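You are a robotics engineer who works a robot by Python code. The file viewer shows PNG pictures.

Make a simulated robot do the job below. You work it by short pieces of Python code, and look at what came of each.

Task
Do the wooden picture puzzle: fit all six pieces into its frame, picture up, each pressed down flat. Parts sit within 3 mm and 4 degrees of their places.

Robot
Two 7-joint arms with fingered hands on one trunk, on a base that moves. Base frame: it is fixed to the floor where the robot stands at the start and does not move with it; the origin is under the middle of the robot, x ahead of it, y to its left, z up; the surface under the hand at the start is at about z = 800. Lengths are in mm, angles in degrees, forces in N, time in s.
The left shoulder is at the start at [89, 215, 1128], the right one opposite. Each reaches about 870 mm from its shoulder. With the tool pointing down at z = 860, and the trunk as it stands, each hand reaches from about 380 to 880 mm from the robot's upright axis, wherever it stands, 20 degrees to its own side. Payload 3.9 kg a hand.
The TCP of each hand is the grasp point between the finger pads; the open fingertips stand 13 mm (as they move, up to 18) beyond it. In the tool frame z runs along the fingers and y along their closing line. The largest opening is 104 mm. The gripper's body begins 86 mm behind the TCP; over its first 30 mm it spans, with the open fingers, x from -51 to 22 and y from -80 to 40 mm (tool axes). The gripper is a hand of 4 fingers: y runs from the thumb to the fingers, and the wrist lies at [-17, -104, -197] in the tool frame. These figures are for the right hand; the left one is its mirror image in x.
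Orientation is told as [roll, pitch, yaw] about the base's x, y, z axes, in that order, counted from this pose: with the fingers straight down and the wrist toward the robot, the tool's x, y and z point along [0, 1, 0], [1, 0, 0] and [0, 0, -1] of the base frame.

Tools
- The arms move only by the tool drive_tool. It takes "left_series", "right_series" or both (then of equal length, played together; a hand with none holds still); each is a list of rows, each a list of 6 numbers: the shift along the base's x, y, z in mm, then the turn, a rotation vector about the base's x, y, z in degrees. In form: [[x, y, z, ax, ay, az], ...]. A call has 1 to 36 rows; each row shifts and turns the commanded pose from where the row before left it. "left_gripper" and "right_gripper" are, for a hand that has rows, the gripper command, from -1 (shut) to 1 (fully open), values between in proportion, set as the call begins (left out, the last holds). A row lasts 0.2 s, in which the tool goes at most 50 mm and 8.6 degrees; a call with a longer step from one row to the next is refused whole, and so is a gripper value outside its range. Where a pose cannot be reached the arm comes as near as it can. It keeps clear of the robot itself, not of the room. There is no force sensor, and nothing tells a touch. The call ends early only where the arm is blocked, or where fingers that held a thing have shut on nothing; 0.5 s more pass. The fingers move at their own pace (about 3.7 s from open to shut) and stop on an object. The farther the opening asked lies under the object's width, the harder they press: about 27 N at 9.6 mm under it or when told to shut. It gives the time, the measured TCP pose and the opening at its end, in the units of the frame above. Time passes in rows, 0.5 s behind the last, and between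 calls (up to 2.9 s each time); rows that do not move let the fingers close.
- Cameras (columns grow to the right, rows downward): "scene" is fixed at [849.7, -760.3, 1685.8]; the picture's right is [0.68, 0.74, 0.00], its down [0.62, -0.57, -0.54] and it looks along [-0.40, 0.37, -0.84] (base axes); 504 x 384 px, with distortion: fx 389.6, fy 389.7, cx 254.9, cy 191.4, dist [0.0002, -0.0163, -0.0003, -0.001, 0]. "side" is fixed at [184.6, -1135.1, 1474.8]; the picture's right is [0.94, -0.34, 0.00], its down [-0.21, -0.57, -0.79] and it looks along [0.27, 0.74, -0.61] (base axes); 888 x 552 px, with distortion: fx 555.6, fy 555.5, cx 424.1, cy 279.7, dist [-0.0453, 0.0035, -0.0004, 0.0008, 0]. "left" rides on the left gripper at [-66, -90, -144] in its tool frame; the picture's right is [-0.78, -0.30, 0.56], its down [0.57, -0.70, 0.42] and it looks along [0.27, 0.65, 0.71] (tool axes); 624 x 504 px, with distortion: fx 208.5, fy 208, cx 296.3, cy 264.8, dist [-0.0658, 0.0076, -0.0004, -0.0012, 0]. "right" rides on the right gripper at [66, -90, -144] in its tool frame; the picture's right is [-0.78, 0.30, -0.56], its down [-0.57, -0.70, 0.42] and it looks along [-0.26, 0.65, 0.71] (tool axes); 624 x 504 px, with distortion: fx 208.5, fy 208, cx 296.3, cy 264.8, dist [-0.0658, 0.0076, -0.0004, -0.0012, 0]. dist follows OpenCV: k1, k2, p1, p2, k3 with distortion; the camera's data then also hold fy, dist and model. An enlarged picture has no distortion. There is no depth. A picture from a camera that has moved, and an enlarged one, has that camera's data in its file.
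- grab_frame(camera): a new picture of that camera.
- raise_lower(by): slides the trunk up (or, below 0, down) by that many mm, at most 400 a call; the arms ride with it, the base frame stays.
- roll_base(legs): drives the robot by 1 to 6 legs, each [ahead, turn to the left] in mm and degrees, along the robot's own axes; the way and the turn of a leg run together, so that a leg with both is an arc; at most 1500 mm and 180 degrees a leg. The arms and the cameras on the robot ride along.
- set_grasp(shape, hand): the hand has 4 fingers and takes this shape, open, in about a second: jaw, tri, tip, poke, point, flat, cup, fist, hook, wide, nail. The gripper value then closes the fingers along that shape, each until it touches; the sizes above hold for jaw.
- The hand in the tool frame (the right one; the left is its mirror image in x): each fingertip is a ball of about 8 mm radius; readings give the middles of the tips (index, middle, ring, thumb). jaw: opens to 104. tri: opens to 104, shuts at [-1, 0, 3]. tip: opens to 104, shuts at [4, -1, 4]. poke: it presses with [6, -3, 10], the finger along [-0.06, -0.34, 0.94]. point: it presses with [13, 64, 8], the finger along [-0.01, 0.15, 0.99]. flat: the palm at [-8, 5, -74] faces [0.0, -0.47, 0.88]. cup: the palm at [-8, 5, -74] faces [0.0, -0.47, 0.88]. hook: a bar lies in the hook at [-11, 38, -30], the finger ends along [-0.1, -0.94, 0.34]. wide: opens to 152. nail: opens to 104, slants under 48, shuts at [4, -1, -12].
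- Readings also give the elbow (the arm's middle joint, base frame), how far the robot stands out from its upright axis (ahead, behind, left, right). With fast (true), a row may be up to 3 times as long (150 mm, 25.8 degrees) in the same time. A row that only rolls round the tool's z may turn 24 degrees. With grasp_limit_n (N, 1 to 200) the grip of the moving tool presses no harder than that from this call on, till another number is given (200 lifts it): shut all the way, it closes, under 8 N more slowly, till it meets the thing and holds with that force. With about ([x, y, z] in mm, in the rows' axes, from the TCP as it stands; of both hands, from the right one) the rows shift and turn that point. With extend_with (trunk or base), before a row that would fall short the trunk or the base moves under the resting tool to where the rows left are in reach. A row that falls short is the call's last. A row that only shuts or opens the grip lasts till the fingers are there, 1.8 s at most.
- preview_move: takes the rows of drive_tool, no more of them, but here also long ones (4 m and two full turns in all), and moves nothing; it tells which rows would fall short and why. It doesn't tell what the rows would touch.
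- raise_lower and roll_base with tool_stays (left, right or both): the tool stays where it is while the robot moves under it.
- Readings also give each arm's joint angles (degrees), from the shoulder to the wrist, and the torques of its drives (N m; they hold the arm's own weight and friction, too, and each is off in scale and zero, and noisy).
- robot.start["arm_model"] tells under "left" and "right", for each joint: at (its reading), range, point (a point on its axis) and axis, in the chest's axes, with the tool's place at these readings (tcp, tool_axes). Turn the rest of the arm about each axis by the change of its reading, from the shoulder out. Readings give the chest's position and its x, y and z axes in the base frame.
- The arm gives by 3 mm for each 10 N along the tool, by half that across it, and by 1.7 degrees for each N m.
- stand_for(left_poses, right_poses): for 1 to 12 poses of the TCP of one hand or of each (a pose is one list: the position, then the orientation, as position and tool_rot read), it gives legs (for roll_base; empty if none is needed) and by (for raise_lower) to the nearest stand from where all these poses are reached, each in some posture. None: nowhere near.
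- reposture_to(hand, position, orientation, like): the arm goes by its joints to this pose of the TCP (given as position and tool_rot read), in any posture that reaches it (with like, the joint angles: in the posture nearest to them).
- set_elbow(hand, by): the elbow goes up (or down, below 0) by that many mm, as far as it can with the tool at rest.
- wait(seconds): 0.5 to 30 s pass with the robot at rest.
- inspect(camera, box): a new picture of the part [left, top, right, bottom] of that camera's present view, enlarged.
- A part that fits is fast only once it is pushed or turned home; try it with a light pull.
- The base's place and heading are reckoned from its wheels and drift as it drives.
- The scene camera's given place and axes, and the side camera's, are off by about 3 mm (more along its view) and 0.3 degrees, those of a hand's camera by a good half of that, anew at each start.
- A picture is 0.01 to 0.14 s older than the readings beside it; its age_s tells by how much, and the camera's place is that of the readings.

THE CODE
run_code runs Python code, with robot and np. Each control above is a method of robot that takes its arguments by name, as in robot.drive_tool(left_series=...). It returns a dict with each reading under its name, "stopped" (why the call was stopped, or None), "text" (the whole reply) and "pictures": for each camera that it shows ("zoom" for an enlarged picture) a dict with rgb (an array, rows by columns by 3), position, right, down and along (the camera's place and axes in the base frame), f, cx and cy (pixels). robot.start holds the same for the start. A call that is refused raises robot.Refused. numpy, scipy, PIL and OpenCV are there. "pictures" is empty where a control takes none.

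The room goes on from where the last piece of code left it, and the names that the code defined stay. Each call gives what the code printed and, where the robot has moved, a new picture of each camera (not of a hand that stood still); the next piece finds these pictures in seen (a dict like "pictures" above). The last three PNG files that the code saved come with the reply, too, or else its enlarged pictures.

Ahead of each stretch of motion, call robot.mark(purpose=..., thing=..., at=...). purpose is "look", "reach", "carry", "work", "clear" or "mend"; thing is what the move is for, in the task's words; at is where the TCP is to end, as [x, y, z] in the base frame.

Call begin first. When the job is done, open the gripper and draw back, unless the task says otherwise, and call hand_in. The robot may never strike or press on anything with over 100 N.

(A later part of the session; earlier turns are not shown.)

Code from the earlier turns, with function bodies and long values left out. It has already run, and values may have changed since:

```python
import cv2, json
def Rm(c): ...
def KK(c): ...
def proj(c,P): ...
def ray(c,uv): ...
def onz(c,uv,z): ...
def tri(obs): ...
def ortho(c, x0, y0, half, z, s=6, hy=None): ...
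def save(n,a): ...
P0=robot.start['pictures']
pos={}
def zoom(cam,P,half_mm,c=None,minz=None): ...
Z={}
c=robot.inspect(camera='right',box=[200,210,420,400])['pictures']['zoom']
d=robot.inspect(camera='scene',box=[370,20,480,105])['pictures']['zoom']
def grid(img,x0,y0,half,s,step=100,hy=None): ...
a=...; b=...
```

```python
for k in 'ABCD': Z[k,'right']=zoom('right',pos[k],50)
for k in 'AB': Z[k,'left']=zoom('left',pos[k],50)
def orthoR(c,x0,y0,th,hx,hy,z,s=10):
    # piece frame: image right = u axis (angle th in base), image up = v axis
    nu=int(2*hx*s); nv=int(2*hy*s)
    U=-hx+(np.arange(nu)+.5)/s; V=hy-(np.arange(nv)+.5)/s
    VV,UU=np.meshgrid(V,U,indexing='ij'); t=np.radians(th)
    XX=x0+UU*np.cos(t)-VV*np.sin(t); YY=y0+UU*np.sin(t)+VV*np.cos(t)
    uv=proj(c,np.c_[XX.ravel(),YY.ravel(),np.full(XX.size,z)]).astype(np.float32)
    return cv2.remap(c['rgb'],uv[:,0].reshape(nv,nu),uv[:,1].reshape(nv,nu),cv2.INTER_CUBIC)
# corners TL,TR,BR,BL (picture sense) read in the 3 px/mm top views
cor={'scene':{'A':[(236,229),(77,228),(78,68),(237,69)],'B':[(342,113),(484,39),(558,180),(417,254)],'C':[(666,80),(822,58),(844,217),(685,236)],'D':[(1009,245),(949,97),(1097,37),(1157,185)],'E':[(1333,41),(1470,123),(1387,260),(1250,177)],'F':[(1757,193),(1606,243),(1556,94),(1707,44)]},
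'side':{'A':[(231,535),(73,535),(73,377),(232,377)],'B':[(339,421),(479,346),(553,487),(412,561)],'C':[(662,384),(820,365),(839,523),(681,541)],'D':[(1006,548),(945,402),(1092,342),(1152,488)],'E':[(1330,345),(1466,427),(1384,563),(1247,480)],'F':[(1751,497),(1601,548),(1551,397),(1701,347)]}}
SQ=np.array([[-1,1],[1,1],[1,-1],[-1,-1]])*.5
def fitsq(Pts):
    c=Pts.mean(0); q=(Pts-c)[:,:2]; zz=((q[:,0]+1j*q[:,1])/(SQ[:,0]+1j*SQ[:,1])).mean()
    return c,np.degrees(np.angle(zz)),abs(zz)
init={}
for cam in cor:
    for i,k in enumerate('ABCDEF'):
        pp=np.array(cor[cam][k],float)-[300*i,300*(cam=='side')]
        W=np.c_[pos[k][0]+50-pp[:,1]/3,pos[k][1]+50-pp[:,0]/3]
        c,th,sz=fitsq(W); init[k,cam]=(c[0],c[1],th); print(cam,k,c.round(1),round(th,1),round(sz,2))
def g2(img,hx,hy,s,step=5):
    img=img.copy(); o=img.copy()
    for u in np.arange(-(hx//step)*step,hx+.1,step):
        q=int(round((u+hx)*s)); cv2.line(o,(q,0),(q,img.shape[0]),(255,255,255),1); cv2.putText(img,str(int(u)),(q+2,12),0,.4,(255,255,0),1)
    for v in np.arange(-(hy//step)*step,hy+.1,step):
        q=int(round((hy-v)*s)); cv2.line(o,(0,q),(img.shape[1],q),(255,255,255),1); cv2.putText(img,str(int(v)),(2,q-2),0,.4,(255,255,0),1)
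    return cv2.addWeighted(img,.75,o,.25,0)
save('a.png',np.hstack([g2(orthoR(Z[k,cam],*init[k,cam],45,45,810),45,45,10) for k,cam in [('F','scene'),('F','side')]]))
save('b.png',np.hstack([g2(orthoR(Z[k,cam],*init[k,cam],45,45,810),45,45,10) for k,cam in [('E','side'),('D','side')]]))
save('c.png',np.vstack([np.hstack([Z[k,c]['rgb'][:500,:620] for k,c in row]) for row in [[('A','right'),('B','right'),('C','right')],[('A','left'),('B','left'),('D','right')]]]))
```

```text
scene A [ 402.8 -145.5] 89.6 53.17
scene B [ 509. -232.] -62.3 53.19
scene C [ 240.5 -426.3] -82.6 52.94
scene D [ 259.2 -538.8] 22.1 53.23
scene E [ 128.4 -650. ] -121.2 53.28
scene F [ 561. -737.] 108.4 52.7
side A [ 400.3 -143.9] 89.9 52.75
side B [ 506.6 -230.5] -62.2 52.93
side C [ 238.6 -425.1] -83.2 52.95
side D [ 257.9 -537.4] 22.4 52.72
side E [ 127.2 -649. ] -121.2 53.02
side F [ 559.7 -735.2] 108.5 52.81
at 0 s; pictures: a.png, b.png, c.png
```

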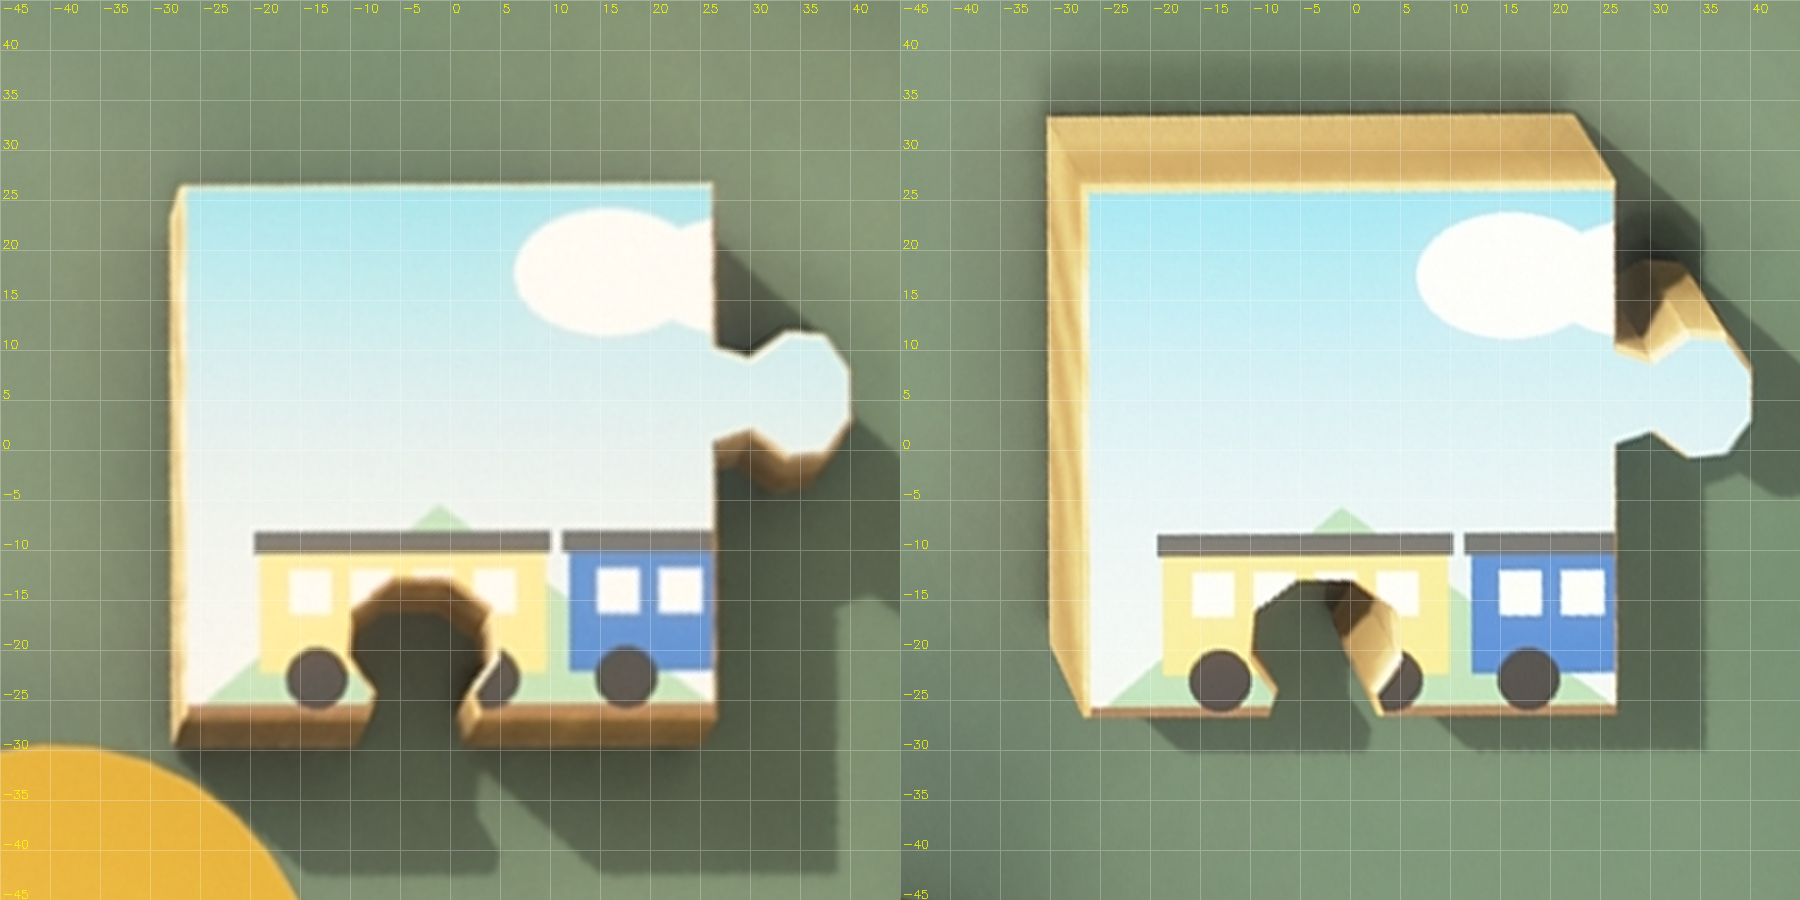

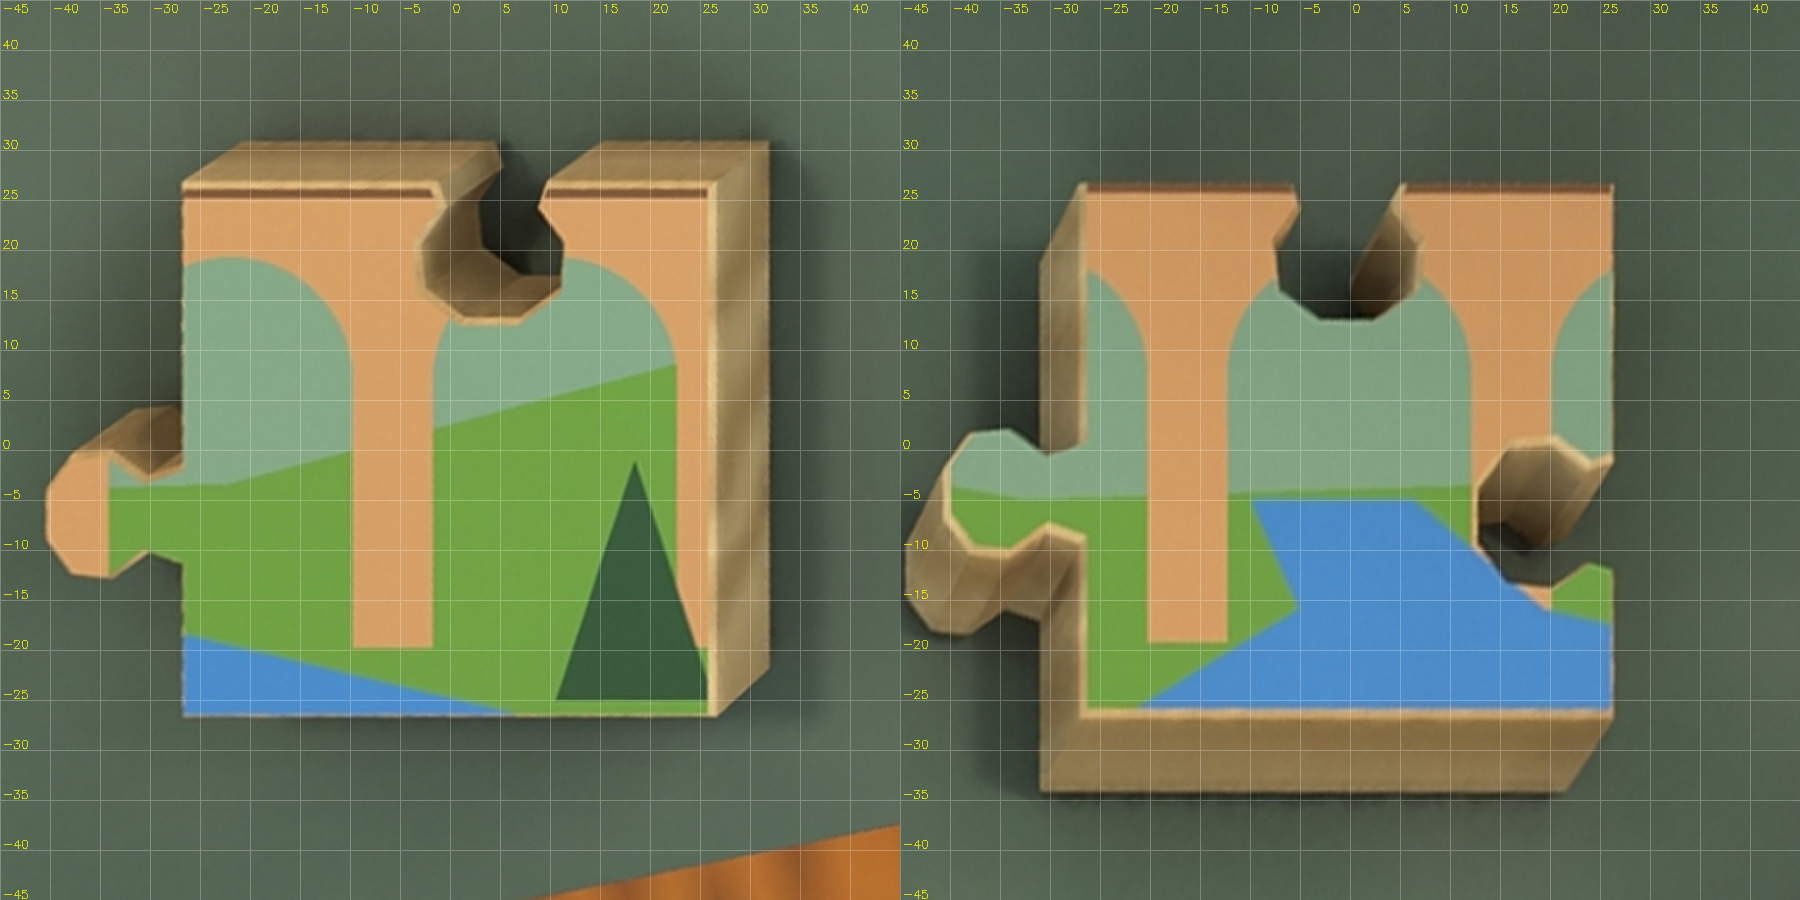

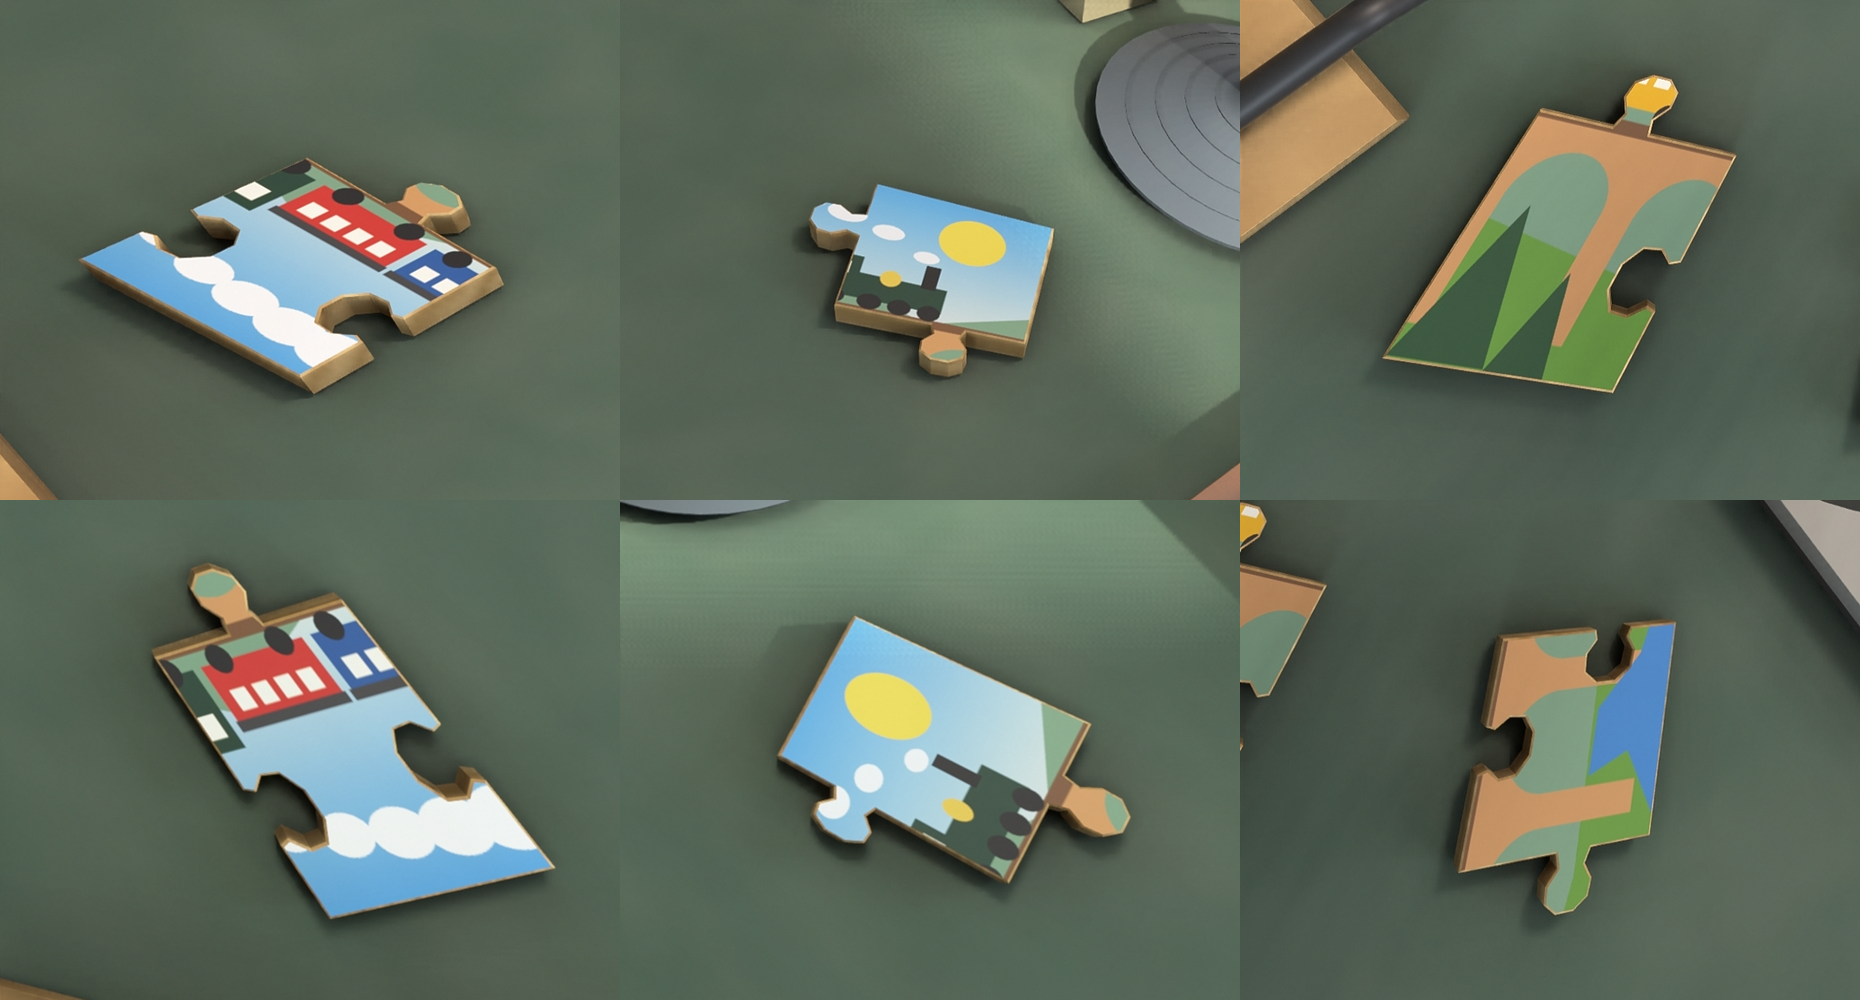

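```python
from scipy.spatial.transform import Rotation as Rot, Slerp
from scipy.optimize import least_squares
AM=robot.start['arm_model']
R0=np.array([[0,1,0],[1,0,0],[0,0,-1.]]).T
def Rtool(rpy): return Rot.from_euler('xyz',rpy,degrees=True).as_matrix()@R0
def rpy_of(R): return Rot.from_matrix(R@R0.T).as_euler('xyz',degrees=True)
def rod(a,t):
    K=np.array([[0,-a[2],a[1]],[a[2],0,-a[0]],[-a[1],a[0],0]]); return np.eye(3)+np.sin(t)*K+(1-np.cos(t))*K@K
MM={h:dict(at=np.array(AM[h]['at']),P=np.array(AM[h]['point']),A=np.array(AM[h]['axis'])/np.linalg.norm(AM[h]['axis'],axis=1,keepdims=True),rg=np.array(AM[h]['range']),tcp=np.array(AM[h]['tcp']),T=np.array(AM[h]['tool_axes']).T) for h in AM}
def fk(q,h='right',cz=1101.6):
    m=MM[h]; R=np.eye(3); t=np.array([0.2,1.0,cz]); pts=[]; ax=[]
    for i in range(7):
        pts.append(R@m['P'][i]+t); ax.append(R@m['A'][i])
        Ri=rod(m['A'][i],np.radians(q[i]-m['at'][i])); t=t+R@(m['P'][i]-Ri@m['P'][i]); R=R@Ri
    return R@m['tcp']+t,R@m['T'],np.array(pts),np.array(ax)
def ik(p,R,q0,h='right',cz=1101.6,it=80,marg=3):
    q=np.array(q0,float); rg=MM[h]['rg']
    for _ in range(it):
        tp,tR,pts,ax=fk(q,h,cz)
        e=np.r_[p-tp,200*Rot.from_matrix(R@tR.T).as_rotvec()]
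        if np.linalg.norm(e)<.3: break
        J=np.vstack([np.cross(ax,tp-pts).T,200*ax.T])
        for _2 in range(2):
            dq=np.degrees(J.T@np.linalg.solve(J@J.T+100*np.eye(6),e))
            bad=((q<=rg[:,0]+marg)&(dq<0))|((q>=rg[:,1]-marg)&(dq>0))
            if not bad.any(): break
            J[:,bad]=0
        dq*=min(1,15/np.abs(dq).max()); q=np.clip(q+dq,rg[:,0]+marg,rg[:,1]-marg)
    return q,np.linalg.norm(e)
q0=np.array(robot.start['right_joint angles']); p0=np.array(robot.start['right_position'])
print(fk(q0)[0],fk(q0)[2].round())
def track(q,pa,ya,pb,yb,cz,n=12):
    for s in np.linspace(0,1,n+1)[1:]:
        q,e=ik(pa+(pb-pa)*s,Rtool([0,0,ya+(yb-ya)*s]),q,cz=cz,it=30)
    return q,e
for dz in [0,120,240]:
    cz=1101.6+dz; print('dz',dz)
    for k in ['frame']+list('ABCDEF'):
        p=np.array([pos[k][0],pos[k][1],820.])
        qq,e=track(q0,p0+[0,0,dz],0,p,0,cz)
        out=[]
        for sg in (-1,1):
            q=qq.copy(); y=0
            while abs(y)<200:
                q2,e2=ik(p,Rtool([0,0,y+sg*5]),q,cz=cz,it=30)
                if e2>1: break
                q=q2;y+=sg*5
            out.append((y,q.round().tolist()))
        print(k,round(e,1),qq.round(),fk(qq,cz=cz)[2][3].round(),out)
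```

```text
[ 372.73577841 -477.29997018 1084.86525035] [[  70. -152. 1102.]
 [  63. -221. 1103.]
 [  46. -301. 1074.]
 [  25. -499. 1026.]
 [ 104. -498. 1107.]
 [ 268. -494. 1281.]
 [ 301. -494. 1238.]]
dz 0
frame 0.0 [-23.  59.  14. 129.  48. -64.  22.] [   5. -470.  964.] [(-125, [46.0, 82.0, -60.0, 115.0, 75.0, -112.0, 169.0]), (200, [56.0, 80.0, -67.0, 102.0, 97.0, -112.0, -165.0])]
A 29.4 [-63. 137.  52. 141.  31. -56. 110.] [ 206. -430. 1239.] [(0, [-63.0, 137.0, 52.0, 141.0, 31.0, -56.0, 110.0]), (0, [-63.0, 137.0, 52.0, 141.0, 31.0, -56.0, 110.0])]
B 0.0 [-63. 136.  34. 128.  32. -35. 104.] [ 201. -438. 1231.] [(-25, [-63.0, 144.0, 39.0, 129.0, 44.0, -53.0, 124.0]), (70, [-63.0, 144.0, 25.0, 101.0, 10.0, 32.0, 72.0])]
C 47.0 [-63.  38.  45. 141.  81. -59. -14.] [-174. -375. 1016.] [(0, [-63.0, 38.0, 45.0, 141.0, 81.0, -59.0, -14.0]), (0, [-63.0, 38.0, 45.0, 141.0, 81.0, -59.0, -14.0])]
D 0.0 [-40.  25.  51. 133.  67. -80. -22.] [-111. -348.  906.] [(-200, [60.0, 3.0, 95.0, 92.0, -92.0, -112.0, 110.0]), (180, [-41.0, 88.0, 25.0, 116.0, 94.0, -112.0, -166.0])]
E 0.0 [-37.  25.  72. 112.  78. -93. -46.] [-104. -355.  905.] [(-200, [41.0, 23.0, 93.0, 83.0, -80.0, -112.0, 96.0]), (150, [-62.0, 77.0, 42.0, 97.0, 97.0, -111.0, -169.0])]
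F 13.0 [ 54.  65. -23.  13.  89. -62. -53.] [ 267. -445. 1077.] [(0, [54.0, 65.0, -23.0, 13.0, 89.0, -62.0, -53.0]), (0, [54.0, 65.0, -23.0, 13.0, 89.0, -62.0, -53.0])]
dz 120
frame 0.0 [-21.  47.   0. 117.  35. -53.  16.] [  -0. -432. 1032.] [(-200, [63.0, -4.0, 92.0, 56.0, -76.0, -112.0, 156.0]), (200, [35.0, 63.0, -52.0, 90.0, 77.0, -111.0, -169.0])]
A 73.1 [-63. 144.  19. 137.  -2. -35. 139.] [ 226. -417. 1354.] [(0, [-63.0, 144.0, 19.0, 137.0, -2.0, -35.0, 139.0]), (0, [-63.0, 144.0, 19.0, 137.0, -2.0, -35.0, 139.0])]
B 66.9 [-63. 144.  18. 120.  -3. -23. 140.] [ 226. -418. 1353.] [(0, [-63.0, 144.0, 18.0, 120.0, -3.0, -23.0, 140.0]), (0, [-63.0, 144.0, 18.0, 120.0, -3.0, -23.0, 140.0])]
C 0.0 [-63.  29.  18. 139.  44. -43.  -8.] [-185. -331. 1107.] [(-145, [-9.0, -20.0, 24.0, 117.0, -51.0, -112.0, 101.0]), (200, [-19.0, 83.0, -19.0, 131.0, 73.0, -101.0, -160.0])]
D 0.0 [-41.  21.  37. 122.  60. -64. -31.] [-115. -325. 1017.] [(-200, [43.0, -0.0, 87.0, 82.0, -70.0, -112.0, 124.0]), (185, [-16.0, 91.0, -19.0, 110.0, 86.0, -94.0, -169.0])]
E 0.0 [-37.  21.  60. 101.  74. -79. -57.] [-104. -335. 1013.] [(-200, [25.0, 17.0, 85.0, 74.0, -56.0, -112.0, 113.0]), (145, [-37.0, 64.0, 21.0, 86.0, 79.0, -110.0, -169.0])]
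F 45.4 [ 32.  60. -17.  31.  91. -50. -48.] [ 221. -454. 1121.] [(0, [32.0, 60.0, -17.0, 31.0, 91.0, -50.0, -48.0]), (0, [32.0, 60.0, -17.0, 31.0, 91.0, -50.0, -48.0])]
dz 240
frame 0.0 [-16.  36.  -7.  98.  29. -41.   9.] [  16. -389. 1110.] [(-200, [58.0, 9.0, 111.0, 27.0, -86.0, -95.0, 169.0]), (190, [45.0, 52.0, -77.0, 65.0, 87.0, -91.0, -169.0])]
A 174.1 [-63. 144.  11. 137.  -7. -35. 141.] [ 223. -420. 1472.] [(0, [-63.0, 144.0, 11.0, 137.0, -7.0, -35.0, 141.0]), (0, [-63.0, 144.0, 11.0, 137.0, -7.0, -35.0, 141.0])]
B 0.0 [  7.  47. -48.  98.   2. -45.  63.] [ 122. -417. 1132.] [(-170, [53.0, -12.0, 61.0, 27.0, -56.0, -101.0, 169.0]), (200, [73.0, 21.0, -144.0, 34.0, -34.0, 79.0, -10.0])]
C 0.0 [-54.  34.   2. 118.  34. -26.  -3.] [-153. -357. 1198.] [(-200, [19.0, -18.0, 64.0, 86.0, -45.0, -112.0, 146.0]), (200, [42.0, 80.0, -98.0, 93.0, -95.0, 69.0, 5.0])]
D 0.0 [-37.  21.  27. 104.  59. -50. -41.] [ -94. -325. 1120.] [(-200, [30.0, 3.0, 77.0, 64.0, -51.0, -106.0, 140.0]), (185, [29.0, 84.0, -82.0, 94.0, 89.0, -72.0, -169.0])]
E 0.1 [-33.  23.  51.  83.  75. -66. -70.] [ -80. -343. 1120.] [(-200, [25.0, 19.0, 92.0, 53.0, -56.0, -96.0, 126.0]), (130, [-17.0, 56.0, 5.0, 58.0, 75.0, -100.0, -169.0])]
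F 110.6 [ 27.  49. -13.  28.  91. -42. -55.] [ 218. -425. 1190.] [(0, [27.0, 49.0, -13.0, 28.0, 91.0, -42.0, -55.0]), (0, [27.0, 49.0, -13.0, 28.0, 91.0, -42.0, -55.0])]
at 0 s; pictures: none, as the robot has not moved
```

```python
a=robot.inspect(camera='side',box=[180,155,460,335])['pictures']['zoom']; Z['rack','side']=a
b=robot.inspect(camera='scene',box=[205,60,340,160])['pictures']['zoom']; Z['rack','scene']=b
c=robot.inspect(camera='scene',box=[80,0,260,135])['pictures']['zoom']
d=robot.inspect(camera='side',box=[70,20,490,340])['pictures']['zoom']
cam=P0['right']['position']
def dots(c,Ps,col=(255,0,0),sc=1):
    im=cv2.resize(c['rgb'],None,fx=sc,fy=sc,interpolation=cv2.INTER_CUBIC)
    for u in proj(c,Ps): cv2.circle(im,tuple(np.round((u+.5)*sc-.5).astype(int).tolist()),3,col,-1)
    return im
J=np.vstack([fk(q0)[2],cam])
save('a.png',np.hstack([np.pad(a['rgb'],((0,760-a['rgb'].shape[0]),(0,0),(0,0))),cv2.resize(b['rgb'],None,fx=2,fy=2,interpolation=cv2.INTER_CUBIC)[:760]]))
save('b.png',np.hstack([np.pad(dots(d,J),((0,760-d['rgb'].shape[0]),(0,0),(0,0))),dots(c,J,sc=2)[:760]]))
r=robot.preview_move(right_series=[[561-372,-736+478,0,0,0,18],[0,0,-265,0,0,0]])
print({k:v for k,v in r.items() if k!='pictures'})
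r=robot.stand_for(right_poses=[[561,-736,818,0,0,18],[402,-144,818,0,0,90],[240,-425,818,0,0,7]])
print({k:v for k,v in r.items() if k!='pictures'})
```

```text
{'stopped': None, 'text': 'right hand would fall short: row 1, 2 (row 1: the arm is stretched; short by 55.0 mm and 3.0 degrees; no clear posture reaches the last pose from here; it does with the base 200.0 mm ahead and 0.0 to the left and the trunk moved by -150.0; it does with the tool turned by [-29.0, -9.0, 0.0] degrees about the base axes; with extend_with the robot looks for a place from which the rows are in reach)\nright fingertips at the last pose, as now bent (base frame): [[614.0, -706.0, 817.0], [622.0, -728.0, 816.0], [629.0, -751.0, 820.0], [505.0, -755.0, 819.0]]', 'right hand would fall short': 'row 1, 2 (row 1: the arm is stretched; short by 55.0 mm and 3.0 degrees; no clear posture reaches the last pose from here; it does with the base 200.0 mm ahead and 0.0 to the left and the trunk moved by -150.0; it does with the tool turned by [-29.0, -9.0, 0.0] degrees about the base axes; with extend_with the robot looks for a place from which the rows are in reach)', 'right fingertips at the last pose, as now bent (base frame)': [[614.0, -706.0, 817.0], [622.0, -728.0, 816.0], [629.0, -751.0, 820.0], [505.0, -755.0, 819.0]]}
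{'stopped': None, 'text': 'legs: [[0.0, -76.0], [309.2, 0.0], [0.0, 76.0]]\nby: 200.0', 'legs': [[0.0, -76.0], [309.2, 0.0], [0.0, 76.0]], 'by': 200.0}
at 0 s; pictures: scene, side, a.png, b.png
```

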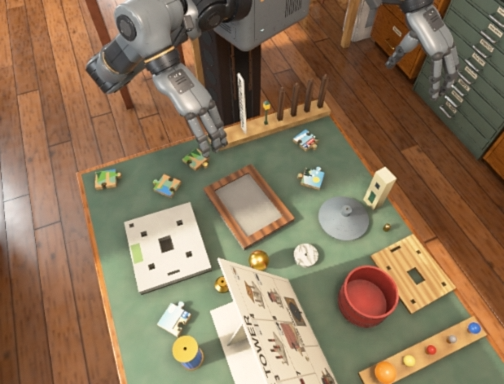

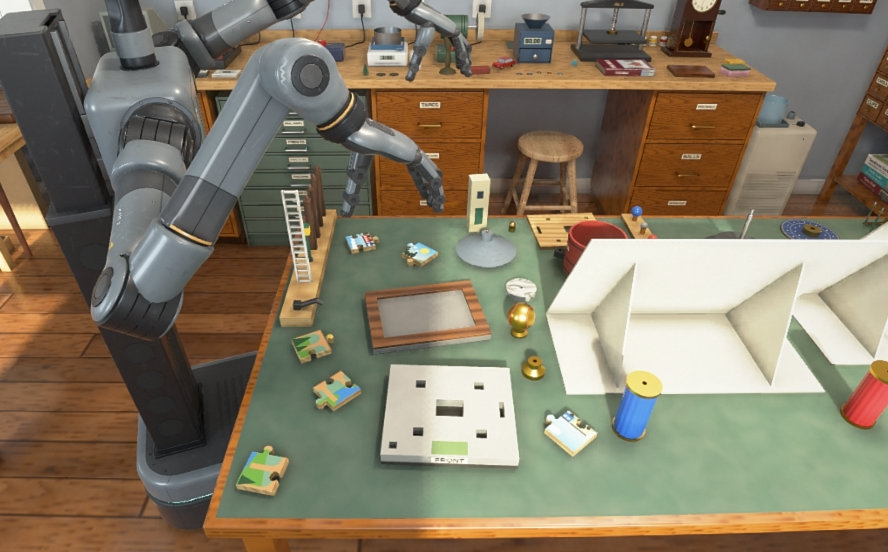

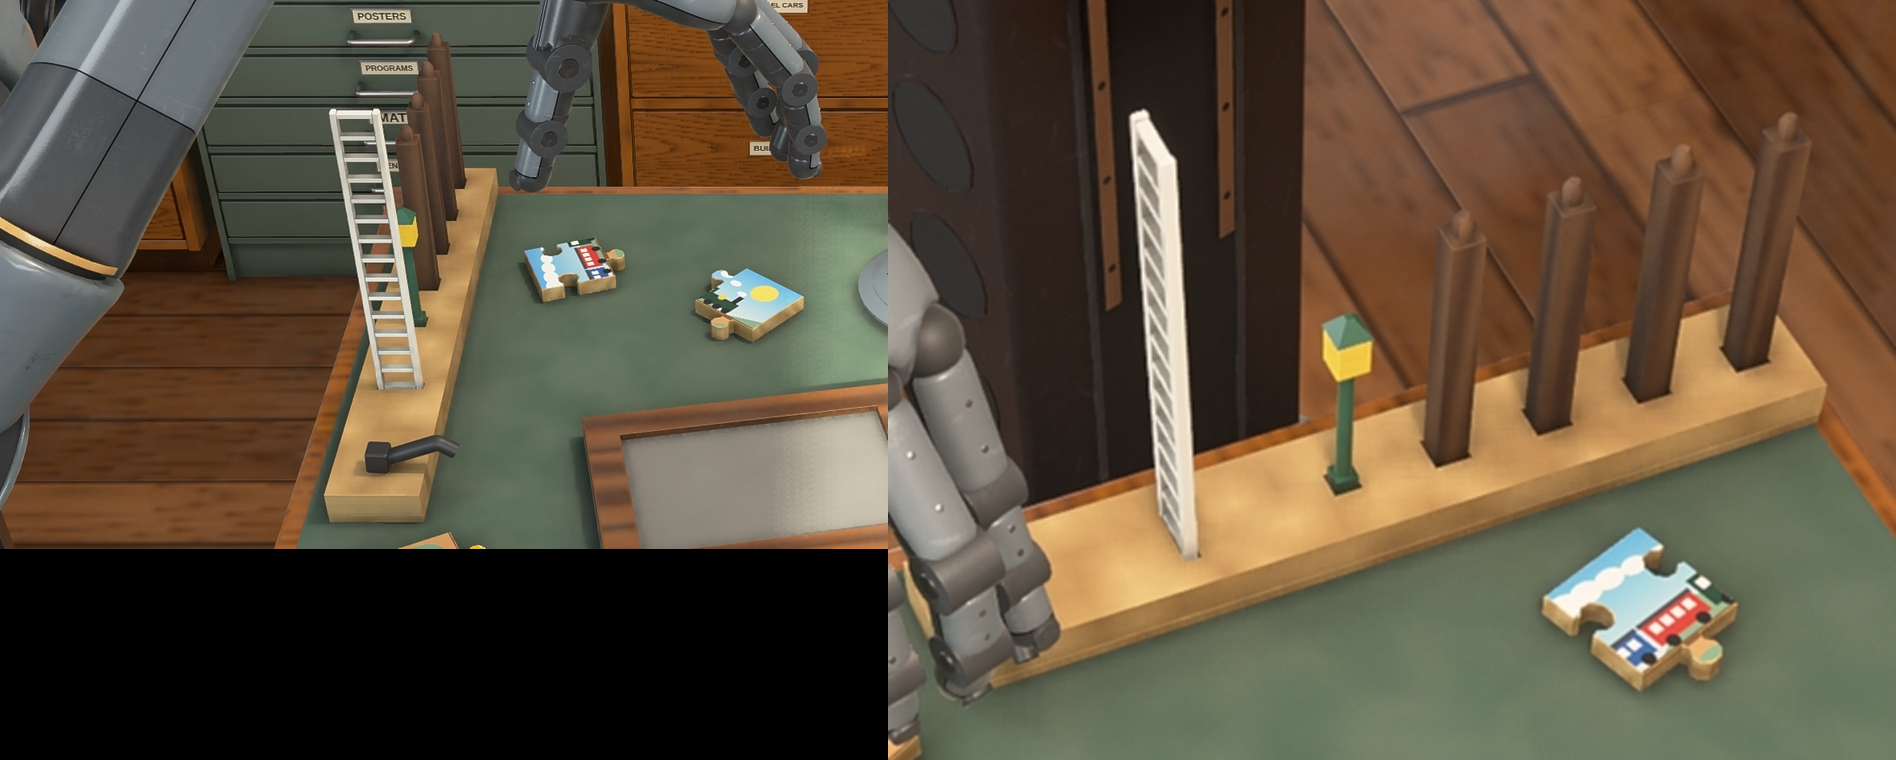

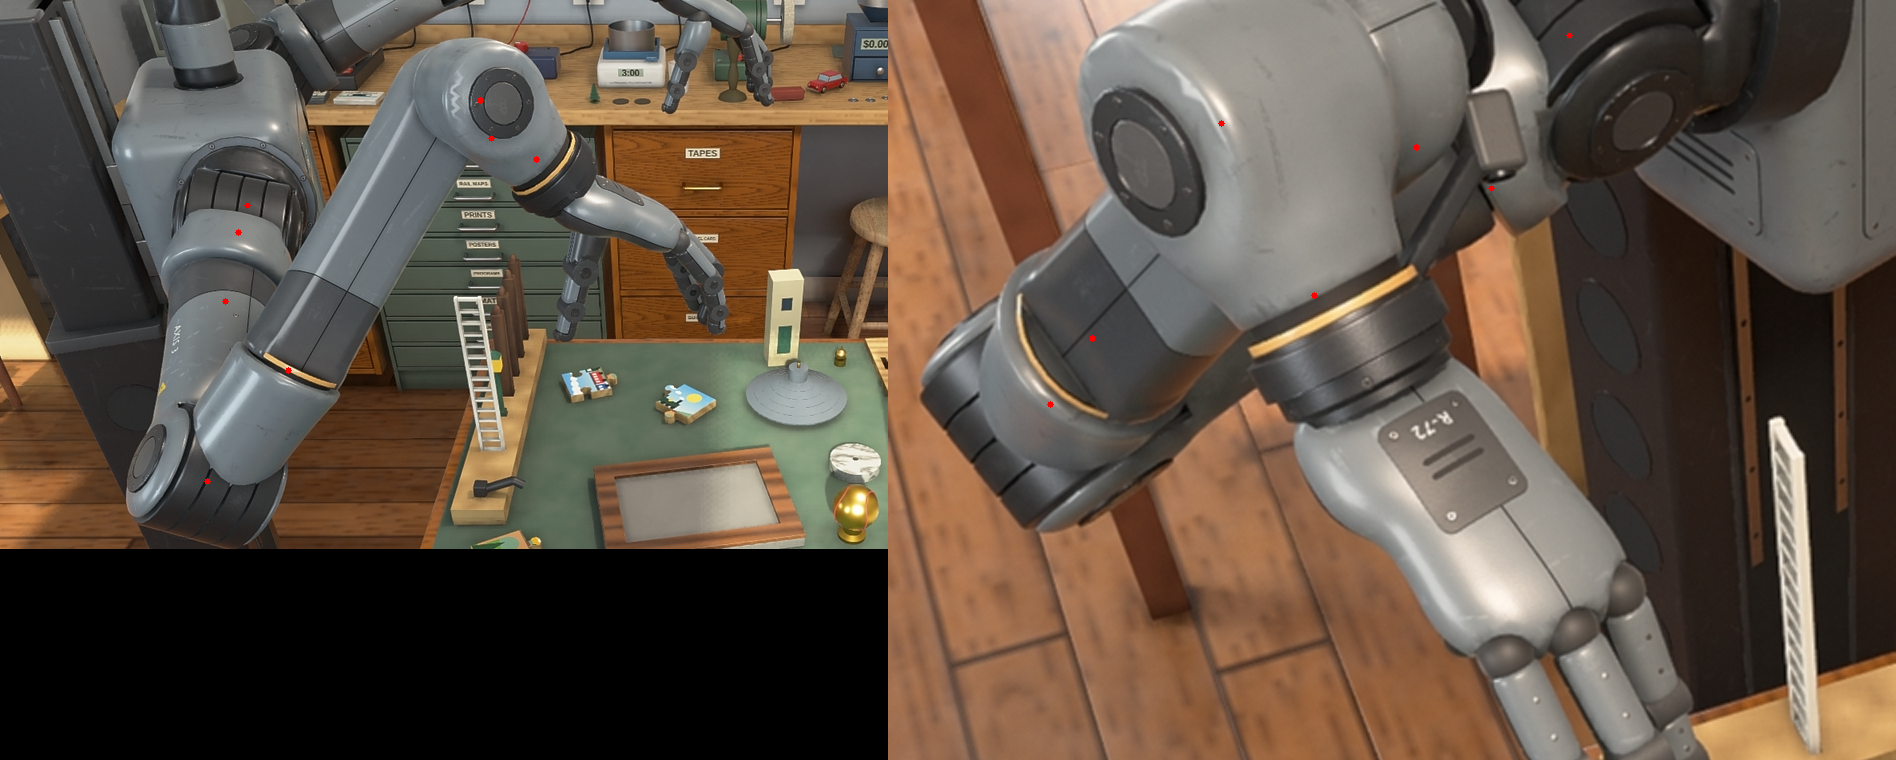

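```python
def sc(u,v): return ((u-888)/2-.25,v/2-.25)
for n,a,b in [('ladder top near',(334,111),sc(1139,114)),('ladder top far',(377,111),sc(1168,158)),('lamp',(406,207),sc(1347,314)),('p1',(407,126),sc(1463,211)),('p2',(418,92),sc(1572,178)),('p3',(427,62),sc(1681,145)),('p4',(436,33),sc(1788,113)),('rack far corner',(497,169),sc(1827,385))]:
    p,e=tri([(Z['rack','side'],a),(Z['rack','scene'],b)]); print(n,p.round(0),np.round(e,1))
print('rack end',onz(Z['rack','side'],[(328,522),(425,522)],800).round())
print('table corners',onz(P0['side'],[(205,531),(887,512)],800).round(), onz(P0['scene'],[(77,172),(330,108)],800).round())
print('floor pts',onz(P0['side'],[(160,515),(205,528),(240,420)],0).round())
for z in (200,250,300): print(z,onz(P0['side'],[(140,470),(160,497),(210,493),(255,355),(175,450)],z).round())
a=robot.inspect(camera='side',box=[0,230,500,552])['pictures']['zoom']
b=robot.inspect(camera='left',box=[300,250,624,504])['pictures']['zoom']
c=robot.inspect(camera='right',box=[0,260,300,504])['pictures']['zoom']
```

```text
ladder top near [ 248. -261. 1020.] [0.2 0.2]
ladder top far [ 271. -268. 1019.] [0.1 0.1]
lamp [ 286. -197.  912.] [0.5 0.5]
p1 [ 300. -152.  944.] [0. 0.]
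p2 [ 315. -111.  945.] [0.2 0.2]
p3 [330. -67. 944.] [0.2 0.2]
p4 [345. -24. 944.] [0.3 0.3]
rack far corner [380. -11. 818.] [0.4 0.4]
rack end [[ 197. -351.  800.]
 [ 251. -371.  800.]]
table corners [[  46. -706.  800.]
 [ 888. -995.  800.]] [[  47. -696.  800.]
 [ 362.    9.  800.]]
floor pts [[-238. -105.    0.]
 [-118. -188.    0.]
 [  13.  163.    0.]]
200 [[-232.  -92.  200.]
 [-181. -193.  200.]
 [ -60. -223.  200.]
 [ 108.  237.  200.]
 [-142.  -57.  200.]]
250 [[-215. -133.  250.]
 [-167. -230.  250.]
 [ -50. -259.  250.]
 [ 111.  184.  250.]
 [-129. -100.  250.]]
300 [[-199. -174.  300.]
 [-152. -267.  300.]
 [ -40. -295.  300.]
 [ 114.  130.  300.]
 [-117. -142.  300.]]
at 0 s; pictures: 036_zoom.png, 037_zoom.png, 038_zoom.png
```

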